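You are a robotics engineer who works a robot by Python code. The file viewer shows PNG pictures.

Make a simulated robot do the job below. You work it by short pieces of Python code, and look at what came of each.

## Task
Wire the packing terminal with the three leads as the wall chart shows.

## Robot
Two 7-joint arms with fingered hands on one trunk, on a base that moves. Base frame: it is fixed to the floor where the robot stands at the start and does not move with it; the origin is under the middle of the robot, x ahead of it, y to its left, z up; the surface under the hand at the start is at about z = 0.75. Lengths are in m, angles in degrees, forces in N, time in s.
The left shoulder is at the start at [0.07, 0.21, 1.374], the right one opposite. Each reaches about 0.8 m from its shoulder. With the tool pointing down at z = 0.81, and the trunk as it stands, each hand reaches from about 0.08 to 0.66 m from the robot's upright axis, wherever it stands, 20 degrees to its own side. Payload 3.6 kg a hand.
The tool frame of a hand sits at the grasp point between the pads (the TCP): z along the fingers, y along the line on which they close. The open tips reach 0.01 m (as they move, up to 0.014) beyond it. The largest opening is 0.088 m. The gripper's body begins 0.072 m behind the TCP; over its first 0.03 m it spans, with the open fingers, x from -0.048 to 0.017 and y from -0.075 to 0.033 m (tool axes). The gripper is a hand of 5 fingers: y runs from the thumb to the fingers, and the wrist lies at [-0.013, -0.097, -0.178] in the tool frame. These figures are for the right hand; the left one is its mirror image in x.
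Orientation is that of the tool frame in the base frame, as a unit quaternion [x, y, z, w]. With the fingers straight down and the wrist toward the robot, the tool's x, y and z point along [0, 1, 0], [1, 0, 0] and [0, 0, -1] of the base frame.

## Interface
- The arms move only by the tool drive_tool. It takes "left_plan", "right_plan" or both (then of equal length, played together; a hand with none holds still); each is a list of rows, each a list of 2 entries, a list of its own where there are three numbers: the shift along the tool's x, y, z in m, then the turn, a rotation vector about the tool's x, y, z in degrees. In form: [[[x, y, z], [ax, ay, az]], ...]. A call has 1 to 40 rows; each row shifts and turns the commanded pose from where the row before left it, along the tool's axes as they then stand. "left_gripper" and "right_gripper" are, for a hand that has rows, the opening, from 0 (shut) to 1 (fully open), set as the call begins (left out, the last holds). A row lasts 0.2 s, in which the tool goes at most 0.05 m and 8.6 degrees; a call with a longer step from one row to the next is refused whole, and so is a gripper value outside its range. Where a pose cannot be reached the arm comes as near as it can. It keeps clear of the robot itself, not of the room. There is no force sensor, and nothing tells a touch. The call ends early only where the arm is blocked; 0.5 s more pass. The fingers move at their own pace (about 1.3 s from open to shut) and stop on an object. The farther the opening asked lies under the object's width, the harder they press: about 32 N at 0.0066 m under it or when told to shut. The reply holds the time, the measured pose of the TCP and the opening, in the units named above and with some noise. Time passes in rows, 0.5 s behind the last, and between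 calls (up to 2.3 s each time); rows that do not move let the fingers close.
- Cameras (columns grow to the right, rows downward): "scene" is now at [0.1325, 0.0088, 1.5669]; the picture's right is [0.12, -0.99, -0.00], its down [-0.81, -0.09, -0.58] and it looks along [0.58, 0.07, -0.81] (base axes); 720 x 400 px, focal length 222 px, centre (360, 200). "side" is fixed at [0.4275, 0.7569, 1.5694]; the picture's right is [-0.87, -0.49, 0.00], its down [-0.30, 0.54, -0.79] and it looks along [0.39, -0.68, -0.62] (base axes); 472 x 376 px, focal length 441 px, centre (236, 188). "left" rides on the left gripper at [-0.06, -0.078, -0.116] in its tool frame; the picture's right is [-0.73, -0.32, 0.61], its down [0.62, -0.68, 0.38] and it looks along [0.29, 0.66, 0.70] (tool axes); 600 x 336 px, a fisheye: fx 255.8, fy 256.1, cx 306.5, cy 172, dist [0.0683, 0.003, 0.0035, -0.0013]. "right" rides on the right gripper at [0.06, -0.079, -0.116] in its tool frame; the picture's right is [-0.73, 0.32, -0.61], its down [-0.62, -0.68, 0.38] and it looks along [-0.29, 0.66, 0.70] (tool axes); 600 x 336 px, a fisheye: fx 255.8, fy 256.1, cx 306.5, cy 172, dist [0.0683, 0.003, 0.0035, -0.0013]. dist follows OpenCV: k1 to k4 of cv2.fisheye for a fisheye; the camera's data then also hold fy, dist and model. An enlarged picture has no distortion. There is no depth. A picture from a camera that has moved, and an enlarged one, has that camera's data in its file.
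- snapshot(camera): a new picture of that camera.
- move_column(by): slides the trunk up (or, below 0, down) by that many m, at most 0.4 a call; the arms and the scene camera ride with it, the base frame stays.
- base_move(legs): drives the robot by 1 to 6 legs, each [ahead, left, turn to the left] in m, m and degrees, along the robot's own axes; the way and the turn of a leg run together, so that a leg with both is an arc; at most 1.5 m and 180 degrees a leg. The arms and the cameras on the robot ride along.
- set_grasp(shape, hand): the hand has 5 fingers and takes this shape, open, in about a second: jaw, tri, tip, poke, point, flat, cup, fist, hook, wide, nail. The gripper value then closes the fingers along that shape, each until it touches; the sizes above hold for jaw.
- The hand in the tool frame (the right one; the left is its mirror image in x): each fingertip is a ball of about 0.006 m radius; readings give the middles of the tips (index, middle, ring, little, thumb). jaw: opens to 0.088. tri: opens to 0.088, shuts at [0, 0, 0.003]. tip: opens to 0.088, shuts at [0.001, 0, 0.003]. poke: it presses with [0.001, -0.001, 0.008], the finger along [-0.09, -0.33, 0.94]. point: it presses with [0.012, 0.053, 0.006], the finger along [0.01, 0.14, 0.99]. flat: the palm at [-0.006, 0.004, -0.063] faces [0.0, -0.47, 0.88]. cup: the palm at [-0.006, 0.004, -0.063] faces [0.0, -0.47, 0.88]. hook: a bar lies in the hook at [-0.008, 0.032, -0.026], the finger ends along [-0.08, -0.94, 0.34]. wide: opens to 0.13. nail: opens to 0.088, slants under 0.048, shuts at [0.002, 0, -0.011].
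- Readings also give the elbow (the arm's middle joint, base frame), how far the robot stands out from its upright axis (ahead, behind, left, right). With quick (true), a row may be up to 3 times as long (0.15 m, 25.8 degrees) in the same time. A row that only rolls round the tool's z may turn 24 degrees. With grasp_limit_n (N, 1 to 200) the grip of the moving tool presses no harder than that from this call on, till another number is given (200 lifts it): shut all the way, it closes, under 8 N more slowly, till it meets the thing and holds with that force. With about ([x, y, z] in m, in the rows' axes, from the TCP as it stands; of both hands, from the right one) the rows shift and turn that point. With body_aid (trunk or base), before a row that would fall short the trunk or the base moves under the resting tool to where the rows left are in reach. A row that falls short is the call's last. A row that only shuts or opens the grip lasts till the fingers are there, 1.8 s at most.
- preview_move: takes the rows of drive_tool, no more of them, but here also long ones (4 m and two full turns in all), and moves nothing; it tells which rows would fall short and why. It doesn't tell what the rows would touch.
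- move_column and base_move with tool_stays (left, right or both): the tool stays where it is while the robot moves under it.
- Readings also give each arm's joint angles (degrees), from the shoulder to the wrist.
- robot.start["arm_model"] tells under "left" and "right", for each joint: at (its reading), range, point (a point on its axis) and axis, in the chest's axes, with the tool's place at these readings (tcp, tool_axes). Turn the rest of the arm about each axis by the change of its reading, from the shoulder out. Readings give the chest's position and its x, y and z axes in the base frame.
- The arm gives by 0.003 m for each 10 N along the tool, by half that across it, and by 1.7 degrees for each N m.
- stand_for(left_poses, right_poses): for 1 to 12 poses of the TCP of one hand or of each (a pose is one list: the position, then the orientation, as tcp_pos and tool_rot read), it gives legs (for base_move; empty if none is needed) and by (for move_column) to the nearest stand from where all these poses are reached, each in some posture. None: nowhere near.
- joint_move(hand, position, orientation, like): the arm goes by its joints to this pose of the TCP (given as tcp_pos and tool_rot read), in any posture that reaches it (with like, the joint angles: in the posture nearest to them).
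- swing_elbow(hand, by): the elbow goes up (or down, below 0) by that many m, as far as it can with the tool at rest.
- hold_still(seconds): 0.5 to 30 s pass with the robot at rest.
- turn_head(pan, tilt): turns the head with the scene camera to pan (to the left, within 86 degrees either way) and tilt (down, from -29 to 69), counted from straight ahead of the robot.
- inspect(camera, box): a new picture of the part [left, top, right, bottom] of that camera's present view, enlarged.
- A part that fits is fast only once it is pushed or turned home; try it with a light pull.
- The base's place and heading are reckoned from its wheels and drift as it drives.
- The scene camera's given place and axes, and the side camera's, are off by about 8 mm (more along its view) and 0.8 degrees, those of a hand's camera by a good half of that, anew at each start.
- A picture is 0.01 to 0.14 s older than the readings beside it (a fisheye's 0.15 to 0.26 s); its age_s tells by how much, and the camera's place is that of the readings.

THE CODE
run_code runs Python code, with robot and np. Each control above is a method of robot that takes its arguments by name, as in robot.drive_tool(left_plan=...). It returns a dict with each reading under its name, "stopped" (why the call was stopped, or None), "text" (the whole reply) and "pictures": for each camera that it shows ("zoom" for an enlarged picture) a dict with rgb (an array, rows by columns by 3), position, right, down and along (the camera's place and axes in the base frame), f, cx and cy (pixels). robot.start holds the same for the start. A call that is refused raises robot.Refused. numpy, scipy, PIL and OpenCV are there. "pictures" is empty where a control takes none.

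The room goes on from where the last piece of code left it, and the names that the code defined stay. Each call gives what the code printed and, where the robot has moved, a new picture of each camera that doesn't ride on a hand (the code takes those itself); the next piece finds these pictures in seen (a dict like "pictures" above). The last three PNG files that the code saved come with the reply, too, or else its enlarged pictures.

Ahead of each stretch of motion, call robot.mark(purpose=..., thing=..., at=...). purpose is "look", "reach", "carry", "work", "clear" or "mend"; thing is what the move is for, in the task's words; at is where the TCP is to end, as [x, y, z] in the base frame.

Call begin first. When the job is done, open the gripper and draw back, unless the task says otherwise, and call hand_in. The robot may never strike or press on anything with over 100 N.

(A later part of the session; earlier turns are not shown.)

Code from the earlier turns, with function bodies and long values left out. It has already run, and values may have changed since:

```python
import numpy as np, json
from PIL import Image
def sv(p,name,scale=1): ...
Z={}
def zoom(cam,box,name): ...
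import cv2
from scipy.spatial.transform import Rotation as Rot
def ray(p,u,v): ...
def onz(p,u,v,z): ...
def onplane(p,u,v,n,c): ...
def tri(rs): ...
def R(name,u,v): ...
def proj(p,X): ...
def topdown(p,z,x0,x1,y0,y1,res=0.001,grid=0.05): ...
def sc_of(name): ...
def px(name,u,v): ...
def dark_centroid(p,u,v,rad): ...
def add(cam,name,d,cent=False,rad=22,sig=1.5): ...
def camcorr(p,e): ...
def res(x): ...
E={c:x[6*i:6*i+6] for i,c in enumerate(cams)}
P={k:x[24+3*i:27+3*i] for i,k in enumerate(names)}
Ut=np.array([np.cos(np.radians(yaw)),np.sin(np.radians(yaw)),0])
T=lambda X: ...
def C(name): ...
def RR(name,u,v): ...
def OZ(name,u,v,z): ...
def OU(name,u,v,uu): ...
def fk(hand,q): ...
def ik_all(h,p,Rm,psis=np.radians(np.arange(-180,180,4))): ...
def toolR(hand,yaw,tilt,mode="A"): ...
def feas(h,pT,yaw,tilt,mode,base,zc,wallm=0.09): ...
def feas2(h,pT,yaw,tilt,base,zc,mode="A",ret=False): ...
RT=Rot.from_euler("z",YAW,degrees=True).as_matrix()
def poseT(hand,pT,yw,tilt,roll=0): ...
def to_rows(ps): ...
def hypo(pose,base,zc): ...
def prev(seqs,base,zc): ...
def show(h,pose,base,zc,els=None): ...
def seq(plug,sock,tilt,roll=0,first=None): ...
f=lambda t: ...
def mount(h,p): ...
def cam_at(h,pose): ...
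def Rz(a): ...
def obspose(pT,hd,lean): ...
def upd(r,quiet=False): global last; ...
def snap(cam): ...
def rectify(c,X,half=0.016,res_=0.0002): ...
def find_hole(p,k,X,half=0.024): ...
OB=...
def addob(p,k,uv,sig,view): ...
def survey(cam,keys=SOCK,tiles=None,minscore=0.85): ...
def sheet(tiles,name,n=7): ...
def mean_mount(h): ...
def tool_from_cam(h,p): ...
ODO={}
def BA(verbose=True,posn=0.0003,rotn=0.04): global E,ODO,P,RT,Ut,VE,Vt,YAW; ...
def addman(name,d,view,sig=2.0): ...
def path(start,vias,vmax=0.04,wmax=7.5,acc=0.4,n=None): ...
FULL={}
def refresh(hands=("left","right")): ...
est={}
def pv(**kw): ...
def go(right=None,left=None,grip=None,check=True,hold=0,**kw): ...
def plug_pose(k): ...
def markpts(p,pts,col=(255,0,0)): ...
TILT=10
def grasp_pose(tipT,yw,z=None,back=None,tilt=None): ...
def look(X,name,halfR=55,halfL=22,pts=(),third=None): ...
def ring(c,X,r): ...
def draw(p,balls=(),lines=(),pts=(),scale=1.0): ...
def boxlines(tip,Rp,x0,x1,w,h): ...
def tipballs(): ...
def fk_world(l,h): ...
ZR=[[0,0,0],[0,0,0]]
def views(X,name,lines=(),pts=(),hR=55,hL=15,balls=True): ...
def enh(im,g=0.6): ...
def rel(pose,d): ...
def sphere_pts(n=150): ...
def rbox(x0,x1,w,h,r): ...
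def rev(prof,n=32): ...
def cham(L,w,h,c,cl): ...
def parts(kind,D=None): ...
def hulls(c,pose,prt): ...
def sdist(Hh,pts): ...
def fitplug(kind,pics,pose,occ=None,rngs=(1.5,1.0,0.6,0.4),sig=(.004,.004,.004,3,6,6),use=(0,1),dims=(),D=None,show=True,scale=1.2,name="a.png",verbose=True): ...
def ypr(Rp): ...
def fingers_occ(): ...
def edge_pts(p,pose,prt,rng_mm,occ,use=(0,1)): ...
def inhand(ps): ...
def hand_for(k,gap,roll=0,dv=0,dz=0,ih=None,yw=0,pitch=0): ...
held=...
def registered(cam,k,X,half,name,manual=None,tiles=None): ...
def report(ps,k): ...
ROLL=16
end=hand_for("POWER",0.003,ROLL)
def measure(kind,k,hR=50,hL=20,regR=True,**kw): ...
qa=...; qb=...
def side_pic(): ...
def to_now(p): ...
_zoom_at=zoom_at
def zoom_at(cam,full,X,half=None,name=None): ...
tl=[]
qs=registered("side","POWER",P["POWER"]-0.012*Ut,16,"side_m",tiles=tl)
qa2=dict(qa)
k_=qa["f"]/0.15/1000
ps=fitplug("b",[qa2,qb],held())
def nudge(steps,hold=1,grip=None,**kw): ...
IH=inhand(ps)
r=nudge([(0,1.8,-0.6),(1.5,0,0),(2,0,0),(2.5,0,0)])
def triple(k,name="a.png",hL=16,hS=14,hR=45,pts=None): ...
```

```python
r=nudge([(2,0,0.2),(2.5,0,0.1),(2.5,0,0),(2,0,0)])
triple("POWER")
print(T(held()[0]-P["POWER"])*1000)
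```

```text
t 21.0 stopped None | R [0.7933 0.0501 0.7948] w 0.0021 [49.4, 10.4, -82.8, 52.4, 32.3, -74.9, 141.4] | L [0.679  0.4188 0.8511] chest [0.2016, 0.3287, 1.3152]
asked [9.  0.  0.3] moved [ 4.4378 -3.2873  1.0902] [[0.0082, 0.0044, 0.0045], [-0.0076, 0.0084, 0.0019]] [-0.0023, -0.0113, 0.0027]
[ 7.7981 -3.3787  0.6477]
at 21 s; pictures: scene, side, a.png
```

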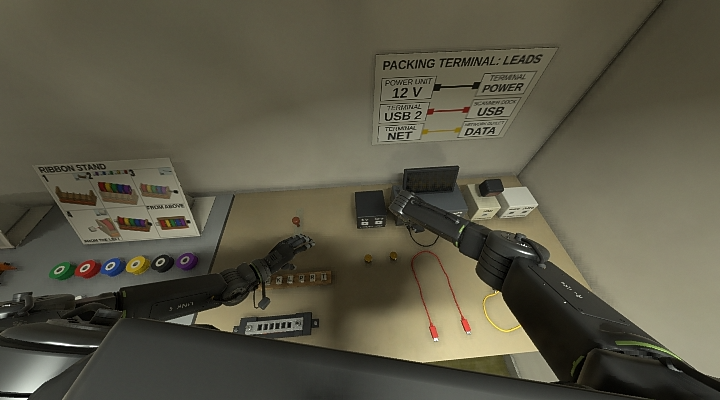

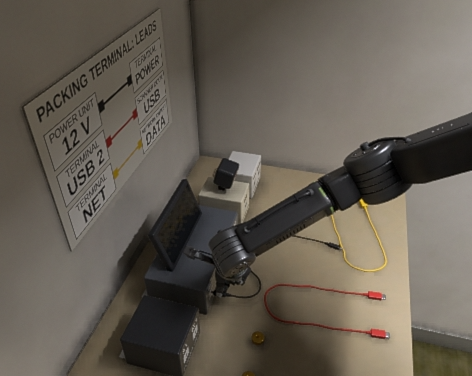

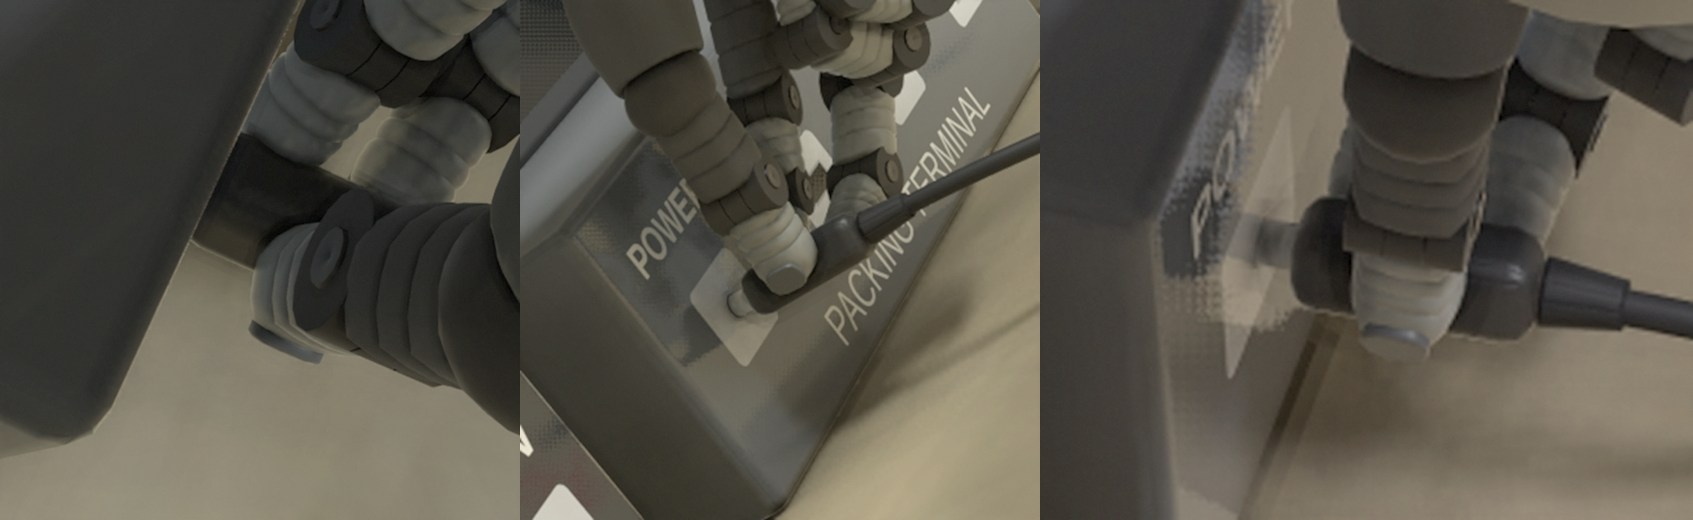

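```python
def shifted(p,dmm,k):
    q=dict(p); c=camcorr(p,E[p["cam"]]); s=p["f"]/((P[k]-c["position"])@c["along"])/1000; q["cx"]+=dmm[0]*s; q["cy"]+=dmm[1]*s; return q
def reg_by(cam,keys):
    """mean picture shift (in tangent units) from sockets in plain view"""
    out=[]
    for k in keys:
        p=zoom_at(cam,FULL[cam],P[k])
        if p is None: continue
        uv,s,im,ar=find_hole(p,k,P[k],0.018)
        if uv is not None and s>0.88: out.append((k,(uv-proj(camcorr(p,E[cam]),P[k])[0])/p["f"]))
    return out
print(reg_by("left",["5V","12V"]),reg_by("side",["5V","12V"]))
X=P["POWER"]-0.015*Ut
qb=zoom_at("left",FULL["left"],X,14,"L_m"); qs=zoom_at("side",FULL["side"],X,14,"side_m"); qa=zoom_at("right",FULL["right"],X,45,"R_m")
Image.fromarray(np.hstack([enh(draw(q,pts=[P["POWER"]],scale=600/q["rgb"].shape[0]),0.7) for q in (qb,qs)])).save("b.png")
h=held()
ps=fitplug("b",[shifted(qb,(0.9,1.0),"POWER"),shifted(qs,(0.3,0),"POWER")],(P["POWER"]+0.006*Ut,RT@Rot.from_euler("ZYX",[3,0,15],degrees=True).as_matrix()),use=(1,),rngs=(2,1.5,1,0.6)); report(ps,"POWER")
print(Rot.from_matrix(RT.T@h[1]).as_euler("ZYX",degrees=True))
```

```text
[('5V', array([0.0018, 0.0036])), ('12V', array([0.0016, 0.0038]))] [('5V', array([ 0.0005, -0.0003])), ('12V', array([ 0.0004, -0.0002]))]
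tip [0.8181 0.0554 0.7914] yaw,pitch,roll [ 3.2502  1.7691 15.3738] med|r| 0.51 {}
tip vs POWER: gap -6.5 mm, left -0.90, up -0.52; yaw,pitch,roll [ 3.3  1.8 15.4]
[ 0.2039 -0.615  14.929 ]
at 21 s; pictures: b.png, a.png
```

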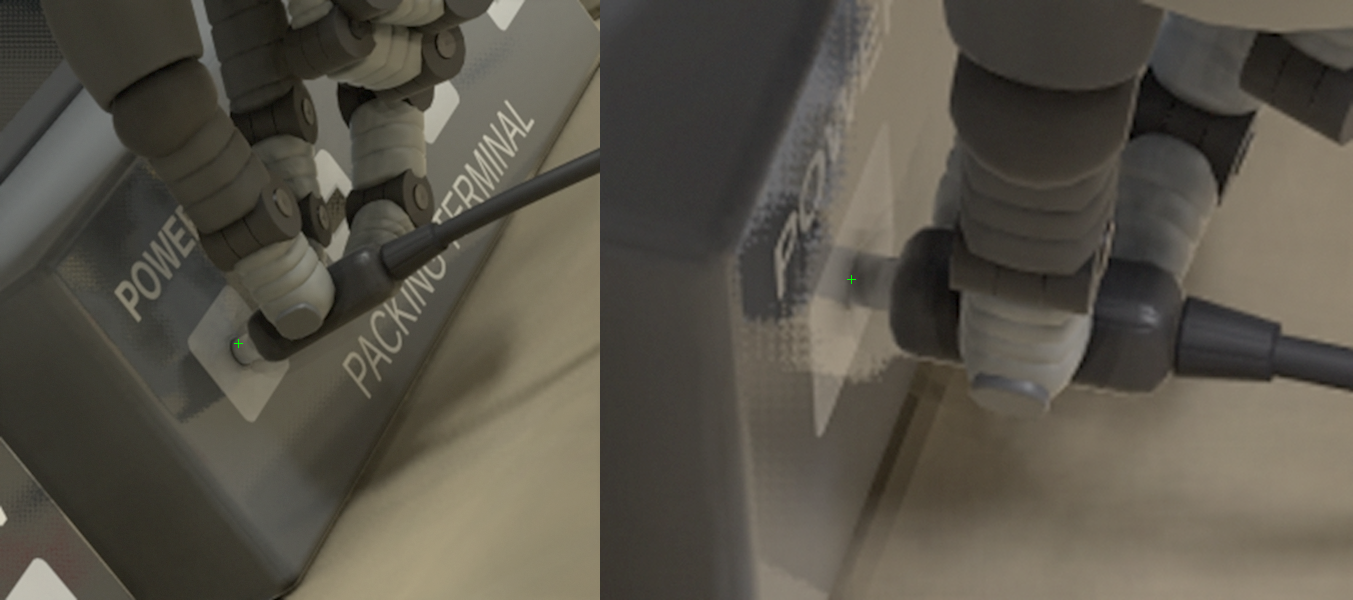

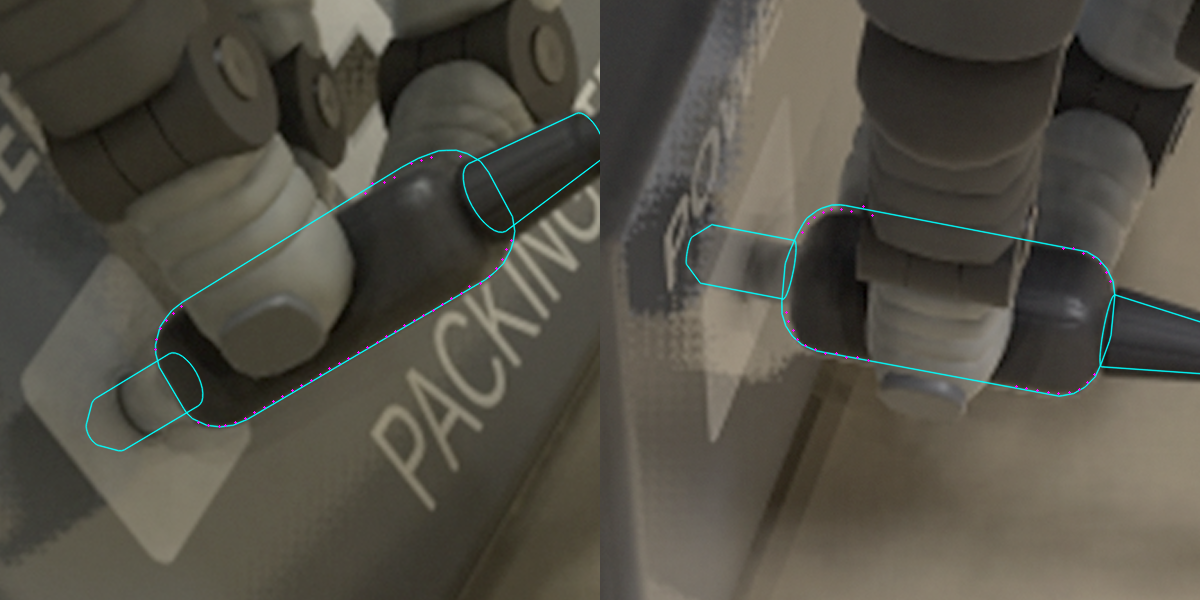

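```python
r=nudge([(0.5,2.0,0),(1.5,1.0,0),(2,0.8,0)])
def seat(kind,k,depth,yaw0=0,pitch0=0,roll0=0,refL=("5V","12V"),refS=("5V","12V"),side=True,hL=14,hS=14,hR=45):
    X=P[k]-0.015*Ut; pics=[]
    for cam,ref,hf in (("left",refL,hL),("side",refS,hS)):
        if cam=="side" and not side: continue
        p=zoom_at(cam,FULL[cam],X,hf,cam+"_m"); g=reg_by(cam,ref) if ref else []
        if g: d=np.mean([x for _,x in g],0)*p["f"]; p=dict(p); p["cx"]+=d[0]; p["cy"]+=d[1]
        pics.append(p)
    if not side: pics.append(zoom_at("right",FULL["right"],X,hR,"R_m"))
    ps=fitplug(kind,pics,(P[k]+depth*Ut,RT@Rot.from_euler("ZYX",[yaw0,-pitch0,roll0],degrees=True).as_matrix()),use=(1,),rngs=(2,1.5,1,0.6)); report(ps,k); return ps
triple("POWER","b.png")
ps=seat("b","POWER",0.008,1,1,15)
```

```text
t 22.4 stopped None | R [0.7984 0.0518 0.7941] w 0.0017 [49.8, 8.9, -82.3, 49.8, 32.8, -74.6, 140.5] | L [0.6785 0.4184 0.8514] chest [0.2011, 0.327, 1.3142]
asked [4.  3.8 0. ] moved [ 5.155   2.7273 -0.7847] [[0.0079, 0.0055, 0.0032], [-0.0076, 0.0084, 0.0019]] [-0.0023, -0.0113, 0.0027]
tip [0.8213 0.0566 0.7921] yaw,pitch,roll [-0.8016 -0.6254 14.6919] med|r| 0.84 {}
tip vs POWER: gap -9.7 mm, left 0.30, up 0.14; yaw,pitch,roll [-0.8 -0.6 14.7]
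at 22 s; pictures: scene, side, b.png, a.png
```

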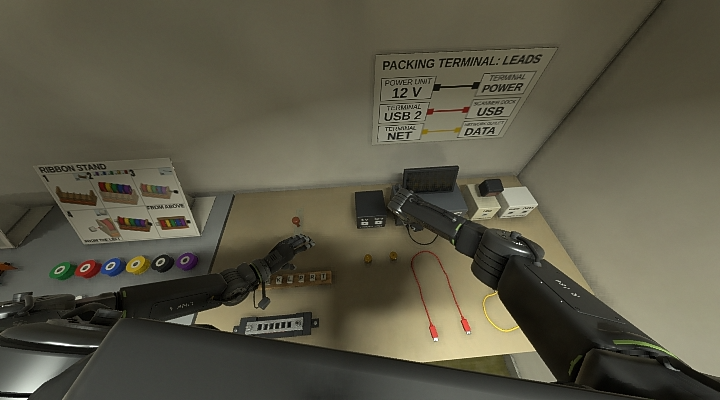

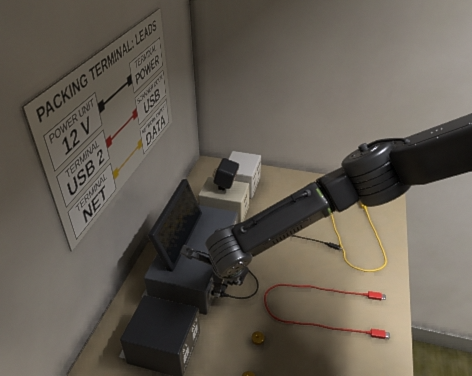

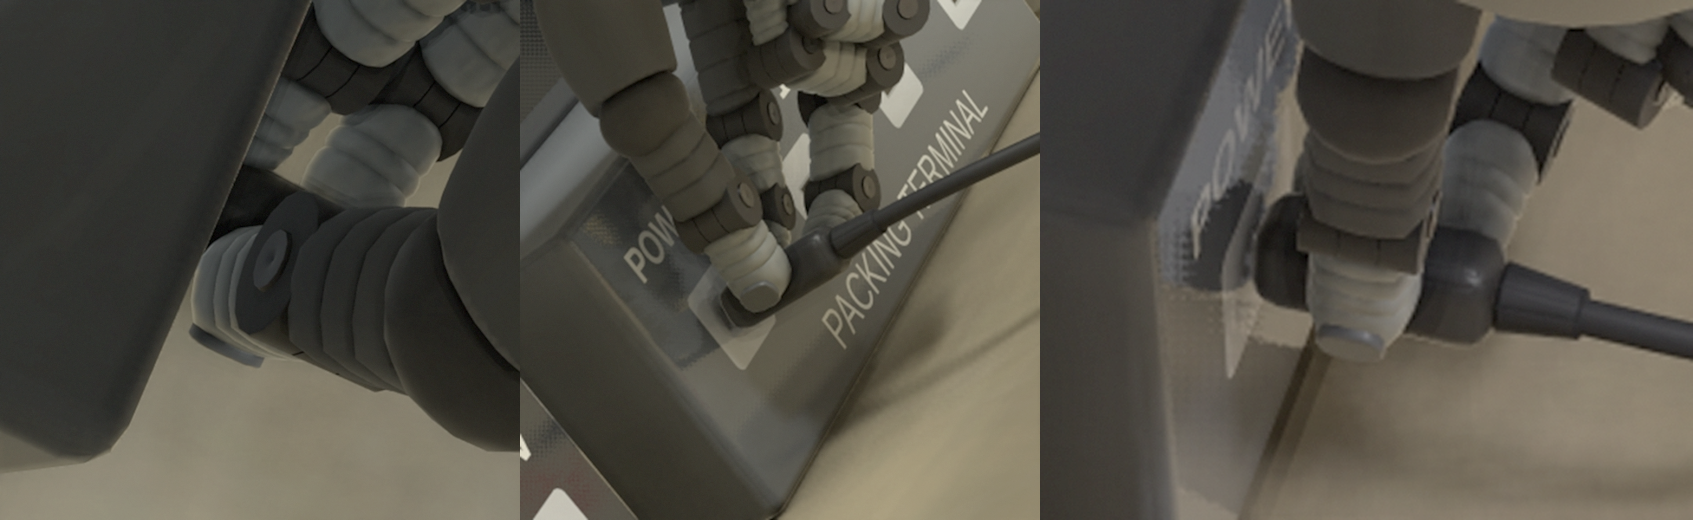

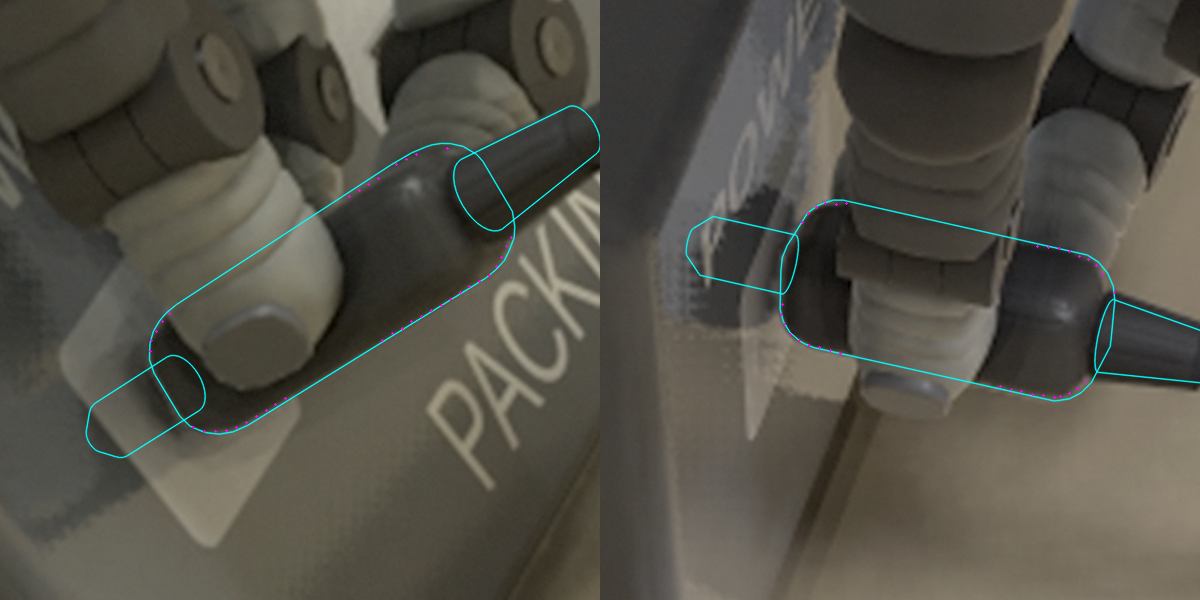

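```python
robot.mark(purpose="work",thing="light pull on the black plug in POWER",at=(est["right"][0]-0.002*Ut).tolist())
r=nudge([(-3.5,-2,0),(-3,-1.8,0),(-2,0,0)])
ps=seat("b","POWER",0.0095,0,0,15)
print(T(held()[0]-P["POWER"])*1000)
```

```text
t 23.3 stopped None | R [0.7955 0.0521 0.7954] w 0.0019 [49.3, 10.7, -82.3, 53.4, 32.1, -75.5, 141.7] | L [0.6803 0.4193 0.8503] chest [0.2069, 0.3291, 1.3145]
asked [-8.5 -3.8  0. ] moved [-2.205   0.7264  1.511 ] [[0.0079, 0.0055, 0.0032], [-0.008, 0.0067, 0.0029]] [0.0002, -0.0112, 0.0013]
tip [0.8209 0.0572 0.7928] yaw,pitch,roll [ 0.2154 -0.0535 14.6175] med|r| 0.46 {}
tip vs POWER: gap -9.3 mm, left 0.93, up 0.86; yaw,pitch,roll [ 0.2 -0.1 14.6]
[10.7557  0.0185  1.3542]
at 23 s; pictures: scene, side, a.png
```

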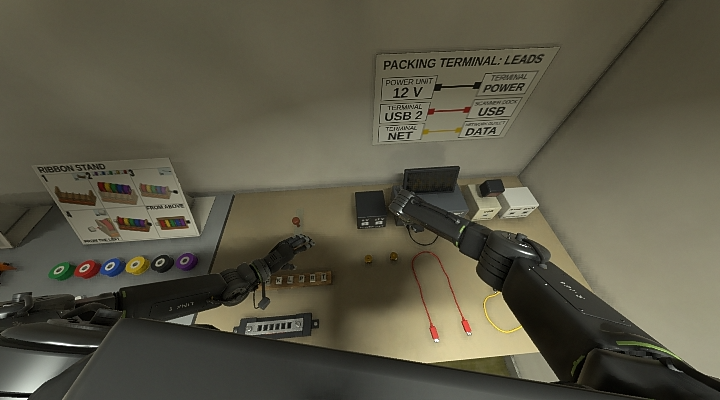

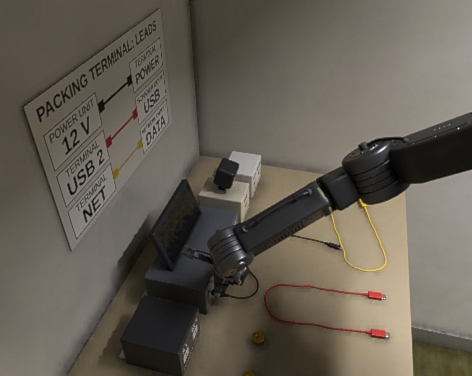

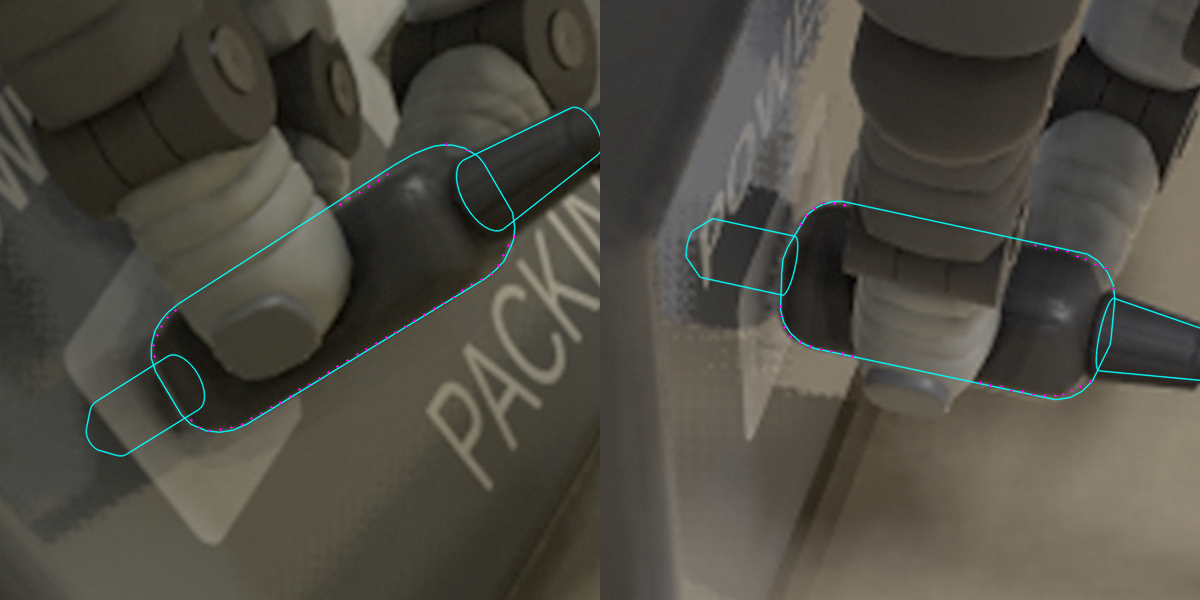

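```python
c0=(P["b2tip"]+P["b2boot"])/2
a=zoom_at("side",FULL["side"],c0,30,"side_b2"); b=zoom_at("left",FULL["left"],c0,22,"L_b2")
Image.fromarray(np.hstack([enh(draw(q,pts=[P["b2tip"],P["b2boot"]],scale=600/q["rgb"].shape[0]),0.7) for q in (a,b) if q is not None])).save("a.png")
b=zoom_at("left",FULL["left"],RT@np.array([0.66,-0.05,0.75]),70,"L_w"); Image.fromarray(enh(draw(b,scale=1.4),0.7)).save("b.png")
```

```text
at 23 s; pictures: a.png, b.png
```

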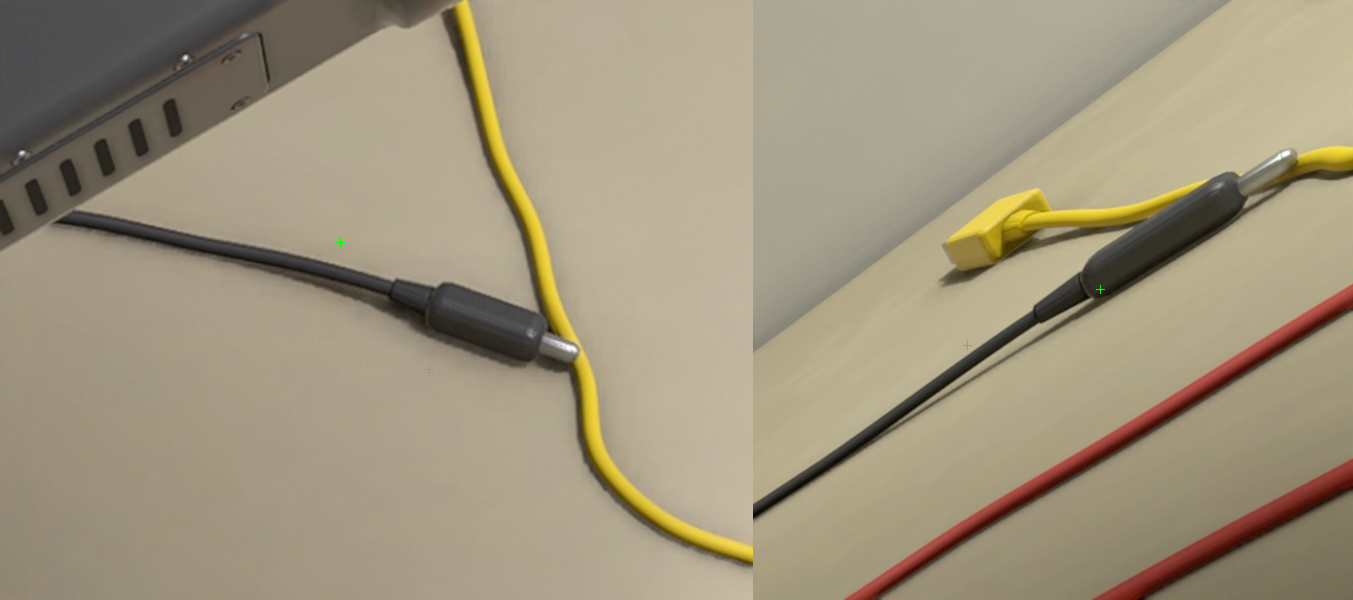

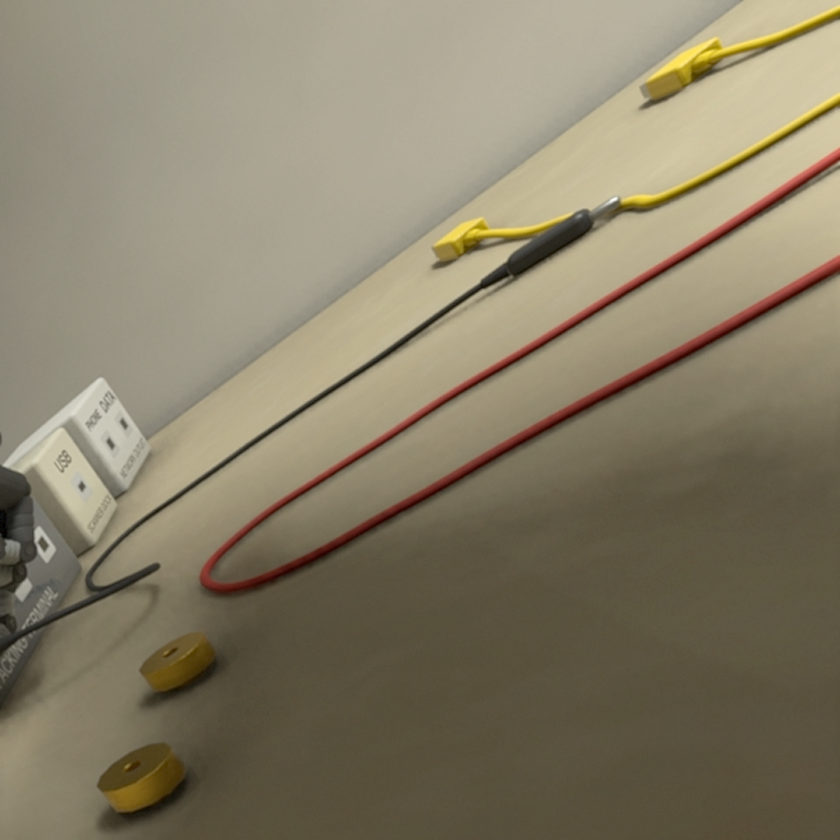

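```python
def fromview(p,u,v,h=600): 
    s=h/p["rgb"].shape[0]; return ray(camcorr(p,E[p["cam"]]),(u+.5)/s-.5,(v+.5)/s-.5)
def atz(rr,z): o,d=rr; return o+d*(z-o[2])/d[2]
ZP={"b":0.7574,"r":0.7572,"y":0.758}
tp=atz(fromview(Z["side_b2"],579,354),0.7574); bt=atz(fromview(Z["side_b2"],392,288),0.7574)
d=T(tp-bt); yw=np.degrees(np.arctan2(d[1],d[0])); print(T(tp),yw,np.linalg.norm(d))
ps2=fitplug("b",[Z["side_b2"],Z["L_b2"]],(tp,RT@Rz(yw)),occ=[],sig=(.003,.003,.001,3,1,3))
tipT=T(ps2[0]); yw=ypr(ps2[1])[0]
gp=grasp_pose(tipT,yw,back=0.0285); print(T(gp[0]))
v12=T(P["12V"])[1]; c0=T(est["right"][0])
out=[rel(est["right"],(-0.008,0,0.03)),poseT("right",(0.735,0.02,0.87),25,TILT,8),poseT("right",(0.65,-0.08,0.865),110,TILT),rel(gp,(0,0,0.045))]
for roll in (12,20,28):
    carry=[gp,rel(gp,(0,0,0.04)),poseT("right",(0.61,-0.04,0.86),115,TILT),poseT("right",(0.68,0.11,0.86),45,TILT,roll*.6),poseT("right",(0.735,v12-0.005,0.815),5,TILT,roll),poseT("right",(0.757,v12-0.004,0.797),-3,TILT,roll),poseT("right",(0.803,v12-0.004,0.797),-3,TILT,roll)]
    print(roll,pv(right_plan=to_rows([est["right"]]+out+carry)))
```

```text
[ 0.542  -0.1838  0.7574] 166.92873014322217 0.049296112251857156
tip [ 0.5422 -0.1844  0.7562] yaw,pitch,roll [165.4006   0.1739  -7.3544] med|r| 0.48 {}
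[ 0.5698 -0.1916  0.762 ]
12 every row is in reach
20 every row is in reach
28 every row is in reach
at 23 s; pictures: scene, side, a.png
```

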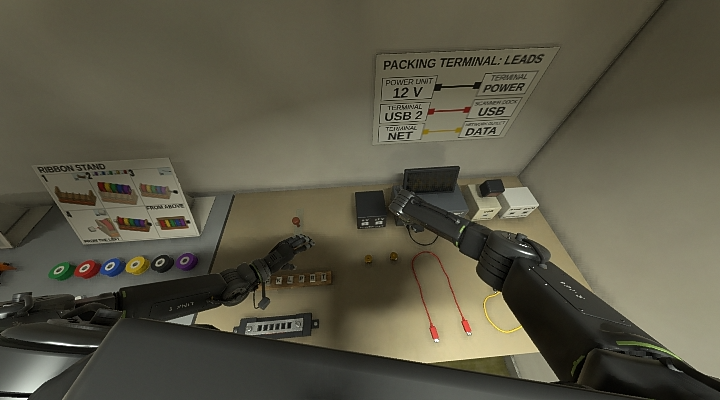

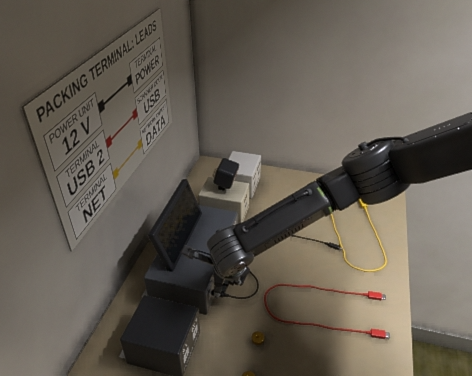

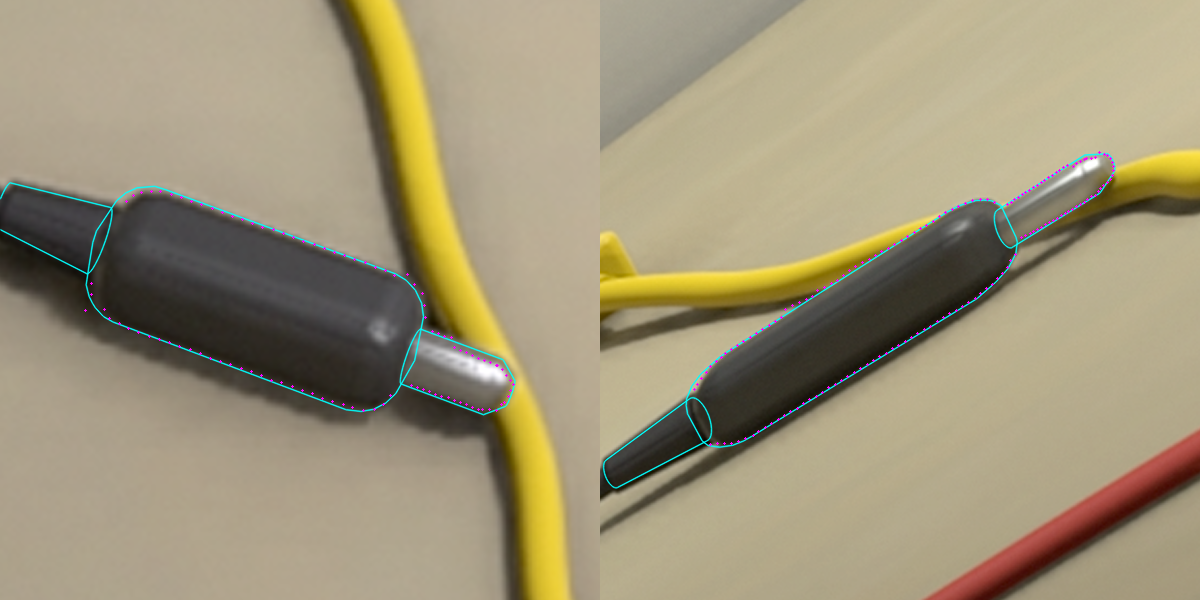

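```python
robot.mark(purpose="clear",thing="black plug in POWER",at=rel(est["right"],(-0.008,0,0.03))[0].tolist())
r=upd(robot.drive_tool(right_plan=[ZR],right_gripper=0.29)); refresh()
ZG=0.7613
gp=grasp_pose(tipT,yw,back=0.0285)
out=[rel(est["right"],(-0.008,0,0.03)),poseT("right",(0.735,0.02,0.87),25,TILT,8),poseT("right",(0.65,-0.08,0.865),110,TILT),rel(gp,(0.004,0.008,0.06)),rel(gp,(0,0,0.018))]
robot.mark(purpose="reach",thing="black lead's second plug",at=gp[0].tolist())
r=go(right=out,hold=1)
def table_fit(kind,ps,cams_=("right","left"),**kw):
    FULL["side"]=to_now(snap("side")); FULL["scene"]=snap("scene")
    X=ps[0]-0.022*ps[1][:,0]; pics=[zoom_at(c,FULL[c],X,{"right":55,"left":18,"side":16,"scene":14}[c],c+"_tf") for c in cams_]
    pics=[p for p in pics if p is not None]
    return fitplug(kind,pics,ps,sig=kw.pop("sig",(.003,.003,.001,3,1,3)),**kw)
if r:
    ps2=table_fit("b",ps2,rngs=(2,1.5,1,0.6,0.4)); triple("POWER","b.png")
```

```text
t 25.1 stopped None | R [0.7945 0.0515 0.7962] w 0.0261 [49.3, 10.8, -82.3, 53.6, 32.1, -75.5, 141.7] | L [0.6799 0.4192 0.8515] chest [0.2047, 0.3297, 1.3144]
t 31.1 stopped None | R [ 0.5684 -0.1937  0.7779] w 0.0261 [55.4, 47.4, -119.4, 41.4, -18.6, 62.3, 53.9] | L [0.6796 0.4175 0.8505] chest [0.2043, 0.3278, 1.3153]
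right rows 27 err mm (table axes) [-1.4989  1.4064 -1.2837] deg [ 0.261  -0.1205 -0.15  ]
tip [ 0.5424 -0.1838  0.7558] yaw,pitch,roll [167.7762   0.9469  26.7965] med|r| 0.45 {}
at 31 s; pictures: scene, side, a.png, b.png
```

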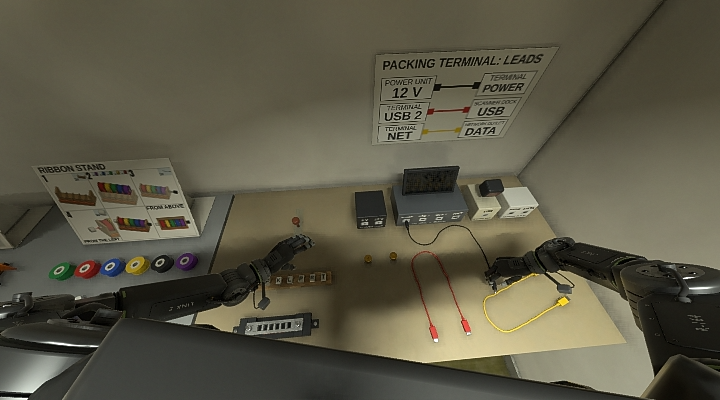

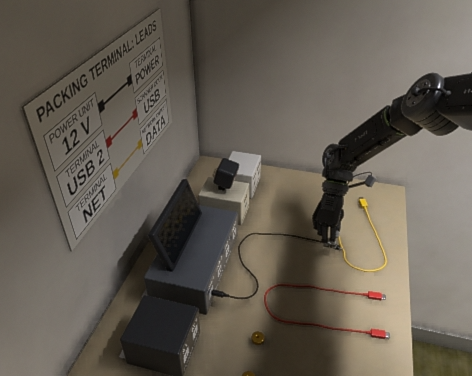

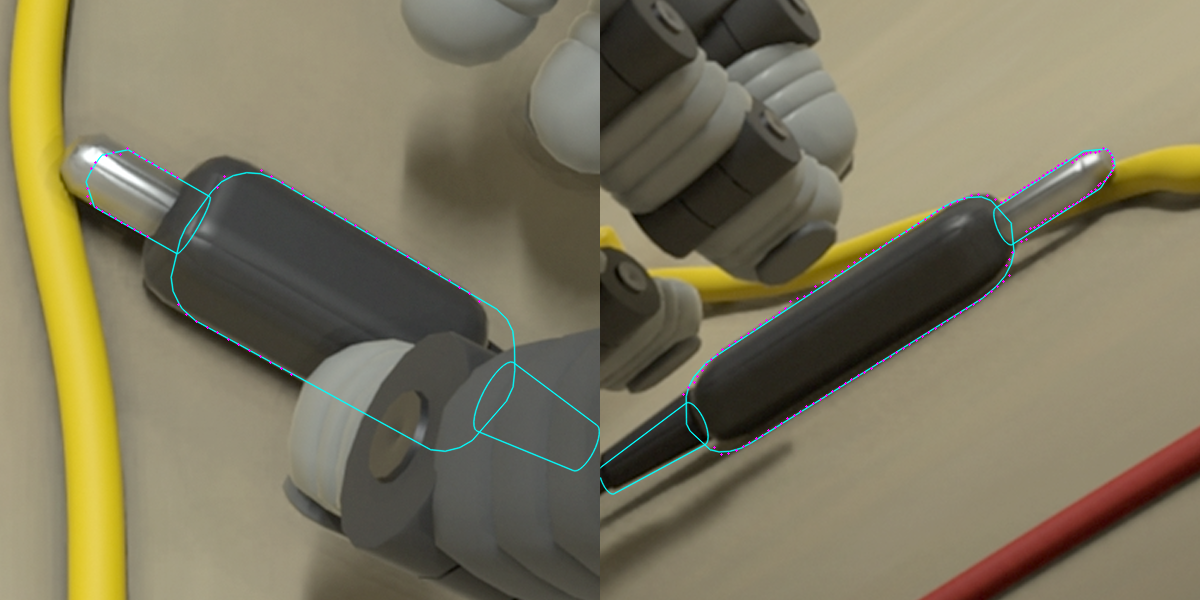

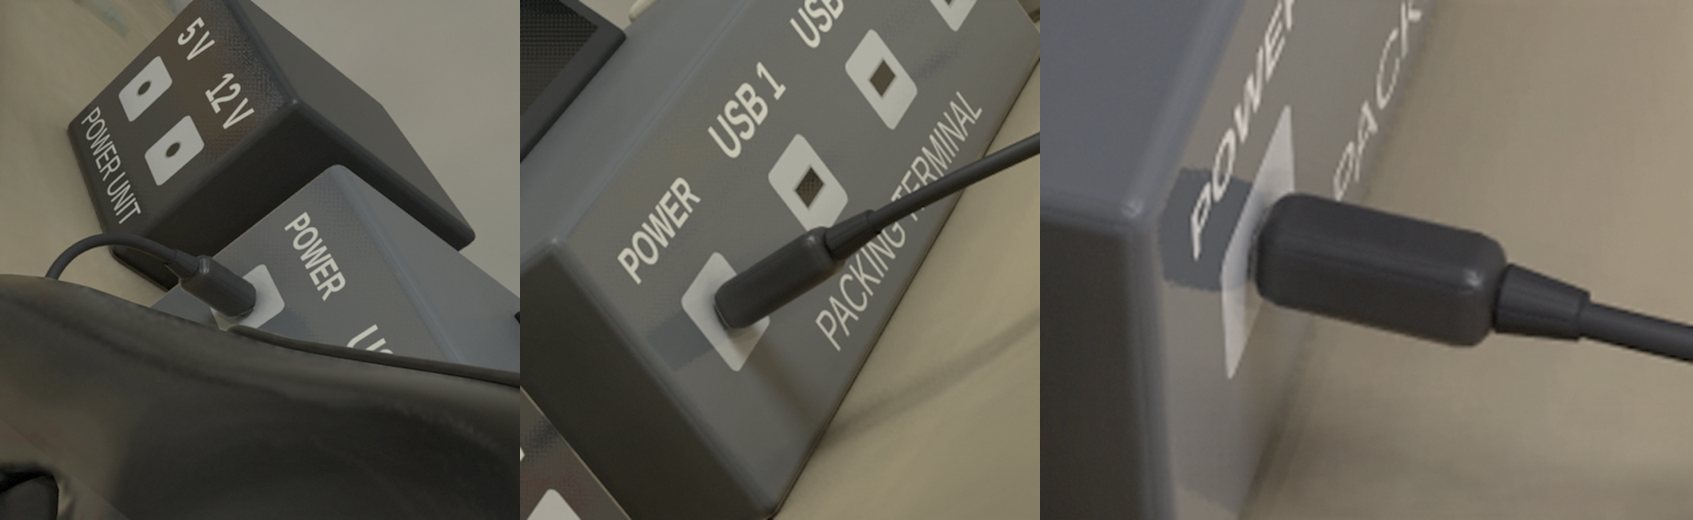

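```python
tl=[]; vR,fR=survey("right",["5V","12V","USB1"],tiles=tl)
for o in OB:
    if o["view"]==vR: print(o["pt"],(proj(camcorr(o["pic"],E["right"]),P[o["pt"]])[0]-o["uv"])/o["pic"]["f"]*1000,"mrad")
t0_=ps2[0]+0.0027*ps2[1][:,0]; t0_[2]=0.7566
ps2r=table_fit("b",(t0_,RT@Rot.from_euler("ZYX",[166.5,0,15],degrees=True).as_matrix()),cams_=("right",),sig=(.003,.003,.0002,10,0.3,3))
tipT=T(ps2r[0]); yw=ypr(ps2r[1])[0]; gp=grasp_pose(tipT,yw,back=0.0285); print(T(gp[0]))
for roll in (12,20):
    carry=[gp,rel(gp,(0,0,0.04)),poseT("right",(0.61,-0.04,0.86),115,TILT),poseT("right",(0.68,0.11,0.86),45,TILT,roll*.6),poseT("right",(0.735,v12-0.005,0.815),5,TILT,roll),poseT("right",(0.757,v12-0.004,0.797),-3,TILT,roll),poseT("right",(0.803,v12-0.004,0.797),-3,TILT,roll)]
    pl=path(est["right"],carry); print(roll,len(pl),pv(right_plan=to_rows(pl)))
print(last["right_elbow"],T(np.array(last["right_elbow"])))
```

```text
right8 5V:0.97/0.85 12V:0.98/0.85 USB1:0.39/0.91 X
5V [ 8.5426 -3.4102] mrad
12V [ 8.9384 -3.088 ] mrad
tip [ 0.5397 -0.1836  0.7566] yaw,pitch,roll [168.2274   2.356   11.4171] med|r| 0.17 {}
[ 0.5676 -0.1894  0.7613]
12 29 every row is in reach
20 29 every row is in reach
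[0.4594, -0.0855, 1.1714] [ 0.4277 -0.1882  1.1714]
at 31 s; pictures: scene, side, a.png
```

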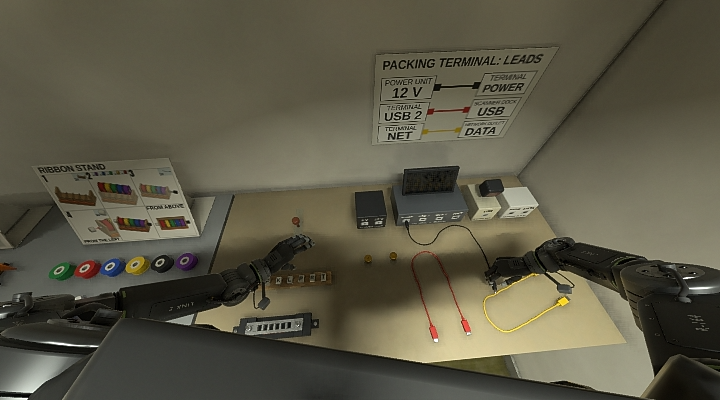

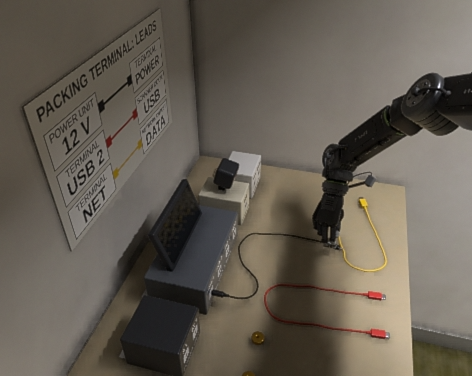

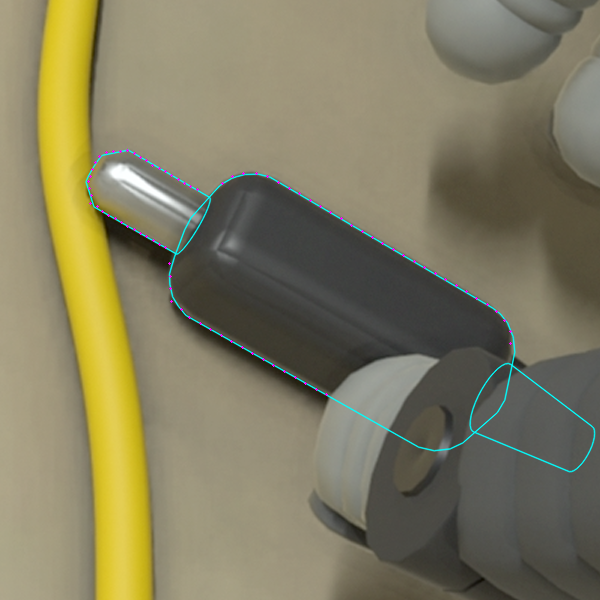

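```python
def hcheck(kind,ps,half=14,name="a.png"):
    X=(ps[0]-0.025*ps[1][:,0]+est["right"][0])/2
    b=zoom_at("left",FULL["left"],X,half,"L_h"); s_=zoom_at("scene",FULL["scene"],X,12,"S_h"); ims=[]
    for p in (b,s_):
        if p is None: continue
        sc=640/p["rgb"].shape[0]; im=enh(draw(p,tipballs(),scale=sc),0.7)
        for h in hulls(camcorr(p,E[p["cam"]]),ps,parts(kind)): cv2.polylines(im,[np.round(((h+.5)*sc-.5)*16).astype(np.int32)],True,(0,255,255),1,cv2.LINE_AA,4)
        ims.append(im[:,max(0,im.shape[1]//2-320):im.shape[1]//2+320])
    Image.fromarray(np.hstack(ims)).save(name)
hcheck("b",ps2r)
```

```text
at 31 s; pictures: a.png
```

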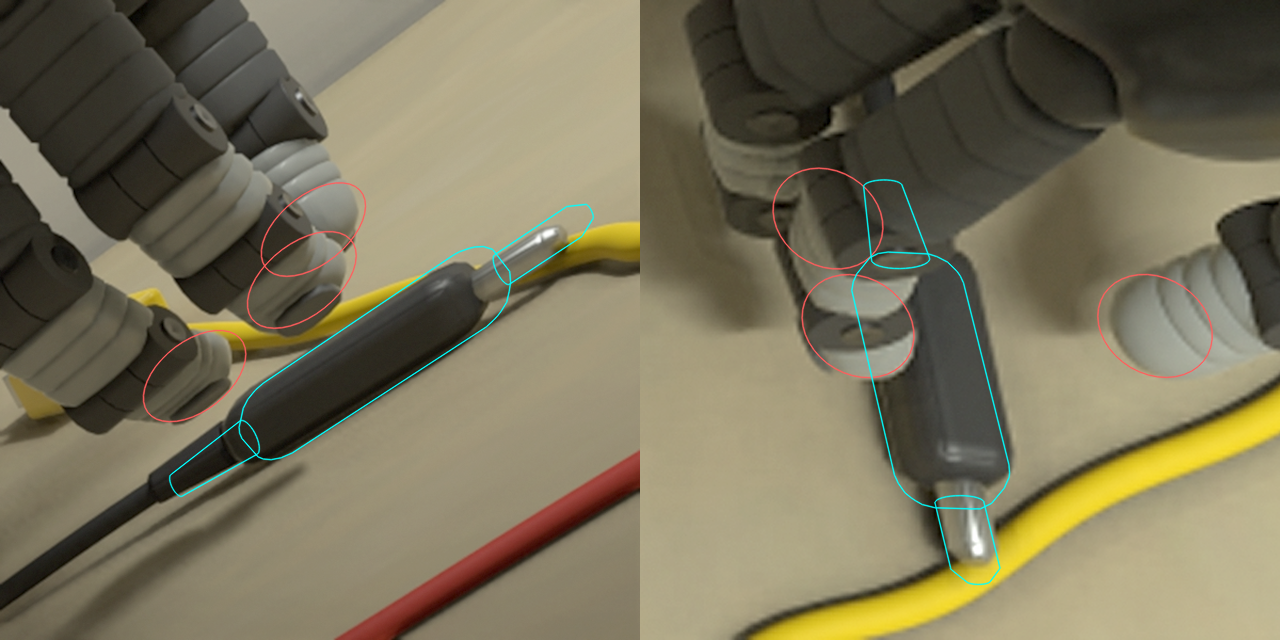

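```python
gp=grasp_pose(tipT,167.5,z=0.7614,back=0.0285)
robot.mark(purpose="reach",thing="black lead's second plug",at=gp[0].tolist())
r=go(right=[gp],vmax=0.012)
e=T(est["right"][0]-gp[0])*1000
if abs(e[2])<1.2 and np.hypot(e[0],e[1])<2.5:
    r=upd(robot.drive_tool(right_plan=[ZR],right_gripper=0.0)); refresh(); print(r["right_fingertips"])
    pt,Rt=est["right"]; ps=table_fit("b",(ps2r[0]+Rt[:,1]*-0.002,ps2r[1]),cams_=("right",),sig=(.003,.003,.0003,10,1,4),rngs=(2.5,1.5,1,0.6,0.4))
    IH=inhand(ps); print(IH[0]*1000,IH[1][:,0]); hcheck("b",ps,name="b.png")
```

```text
t 32.3 stopped None | R [ 0.5683 -0.1917  0.7625] w 0.0261 [51.6, 42.2, -118.3, 31.8, -17.8, 66.4, 50.8] | L [0.6797 0.4175 0.8504] chest [0.2045, 0.3279, 1.3153]
right rows 4 err mm (table axes) [ 0.6819 -1.0402 -0.0223] deg [-0.0736 -0.0275  0.0298]
t 34.7 stopped None | R [ 0.5683 -0.191   0.7603] w 0.0043 [51.9, 42.5, -118.4, 32.7, -18.0, 65.9, 51.0] | L [0.6797 0.4175 0.8504] chest [0.2044, 0.3278, 1.3153]
[[0.0083, 0.0077, 0.0032], [-0.0065, 0.0092, 0.0031], [-0.0212, -0.0051, -0.0537], [-0.0311, -0.0059, -0.0593], [-0.0005, -0.0088, 0.0018]]
tip [ 0.5377 -0.1875  0.757 ] yaw,pitch,roll [166.8173   2.8396   3.6484] med|r| 0.87 {}
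[28.192  -5.4689 10.8462] [0.992  0.0126 0.1254]
at 35 s; pictures: scene, side, a.png, b.png
```

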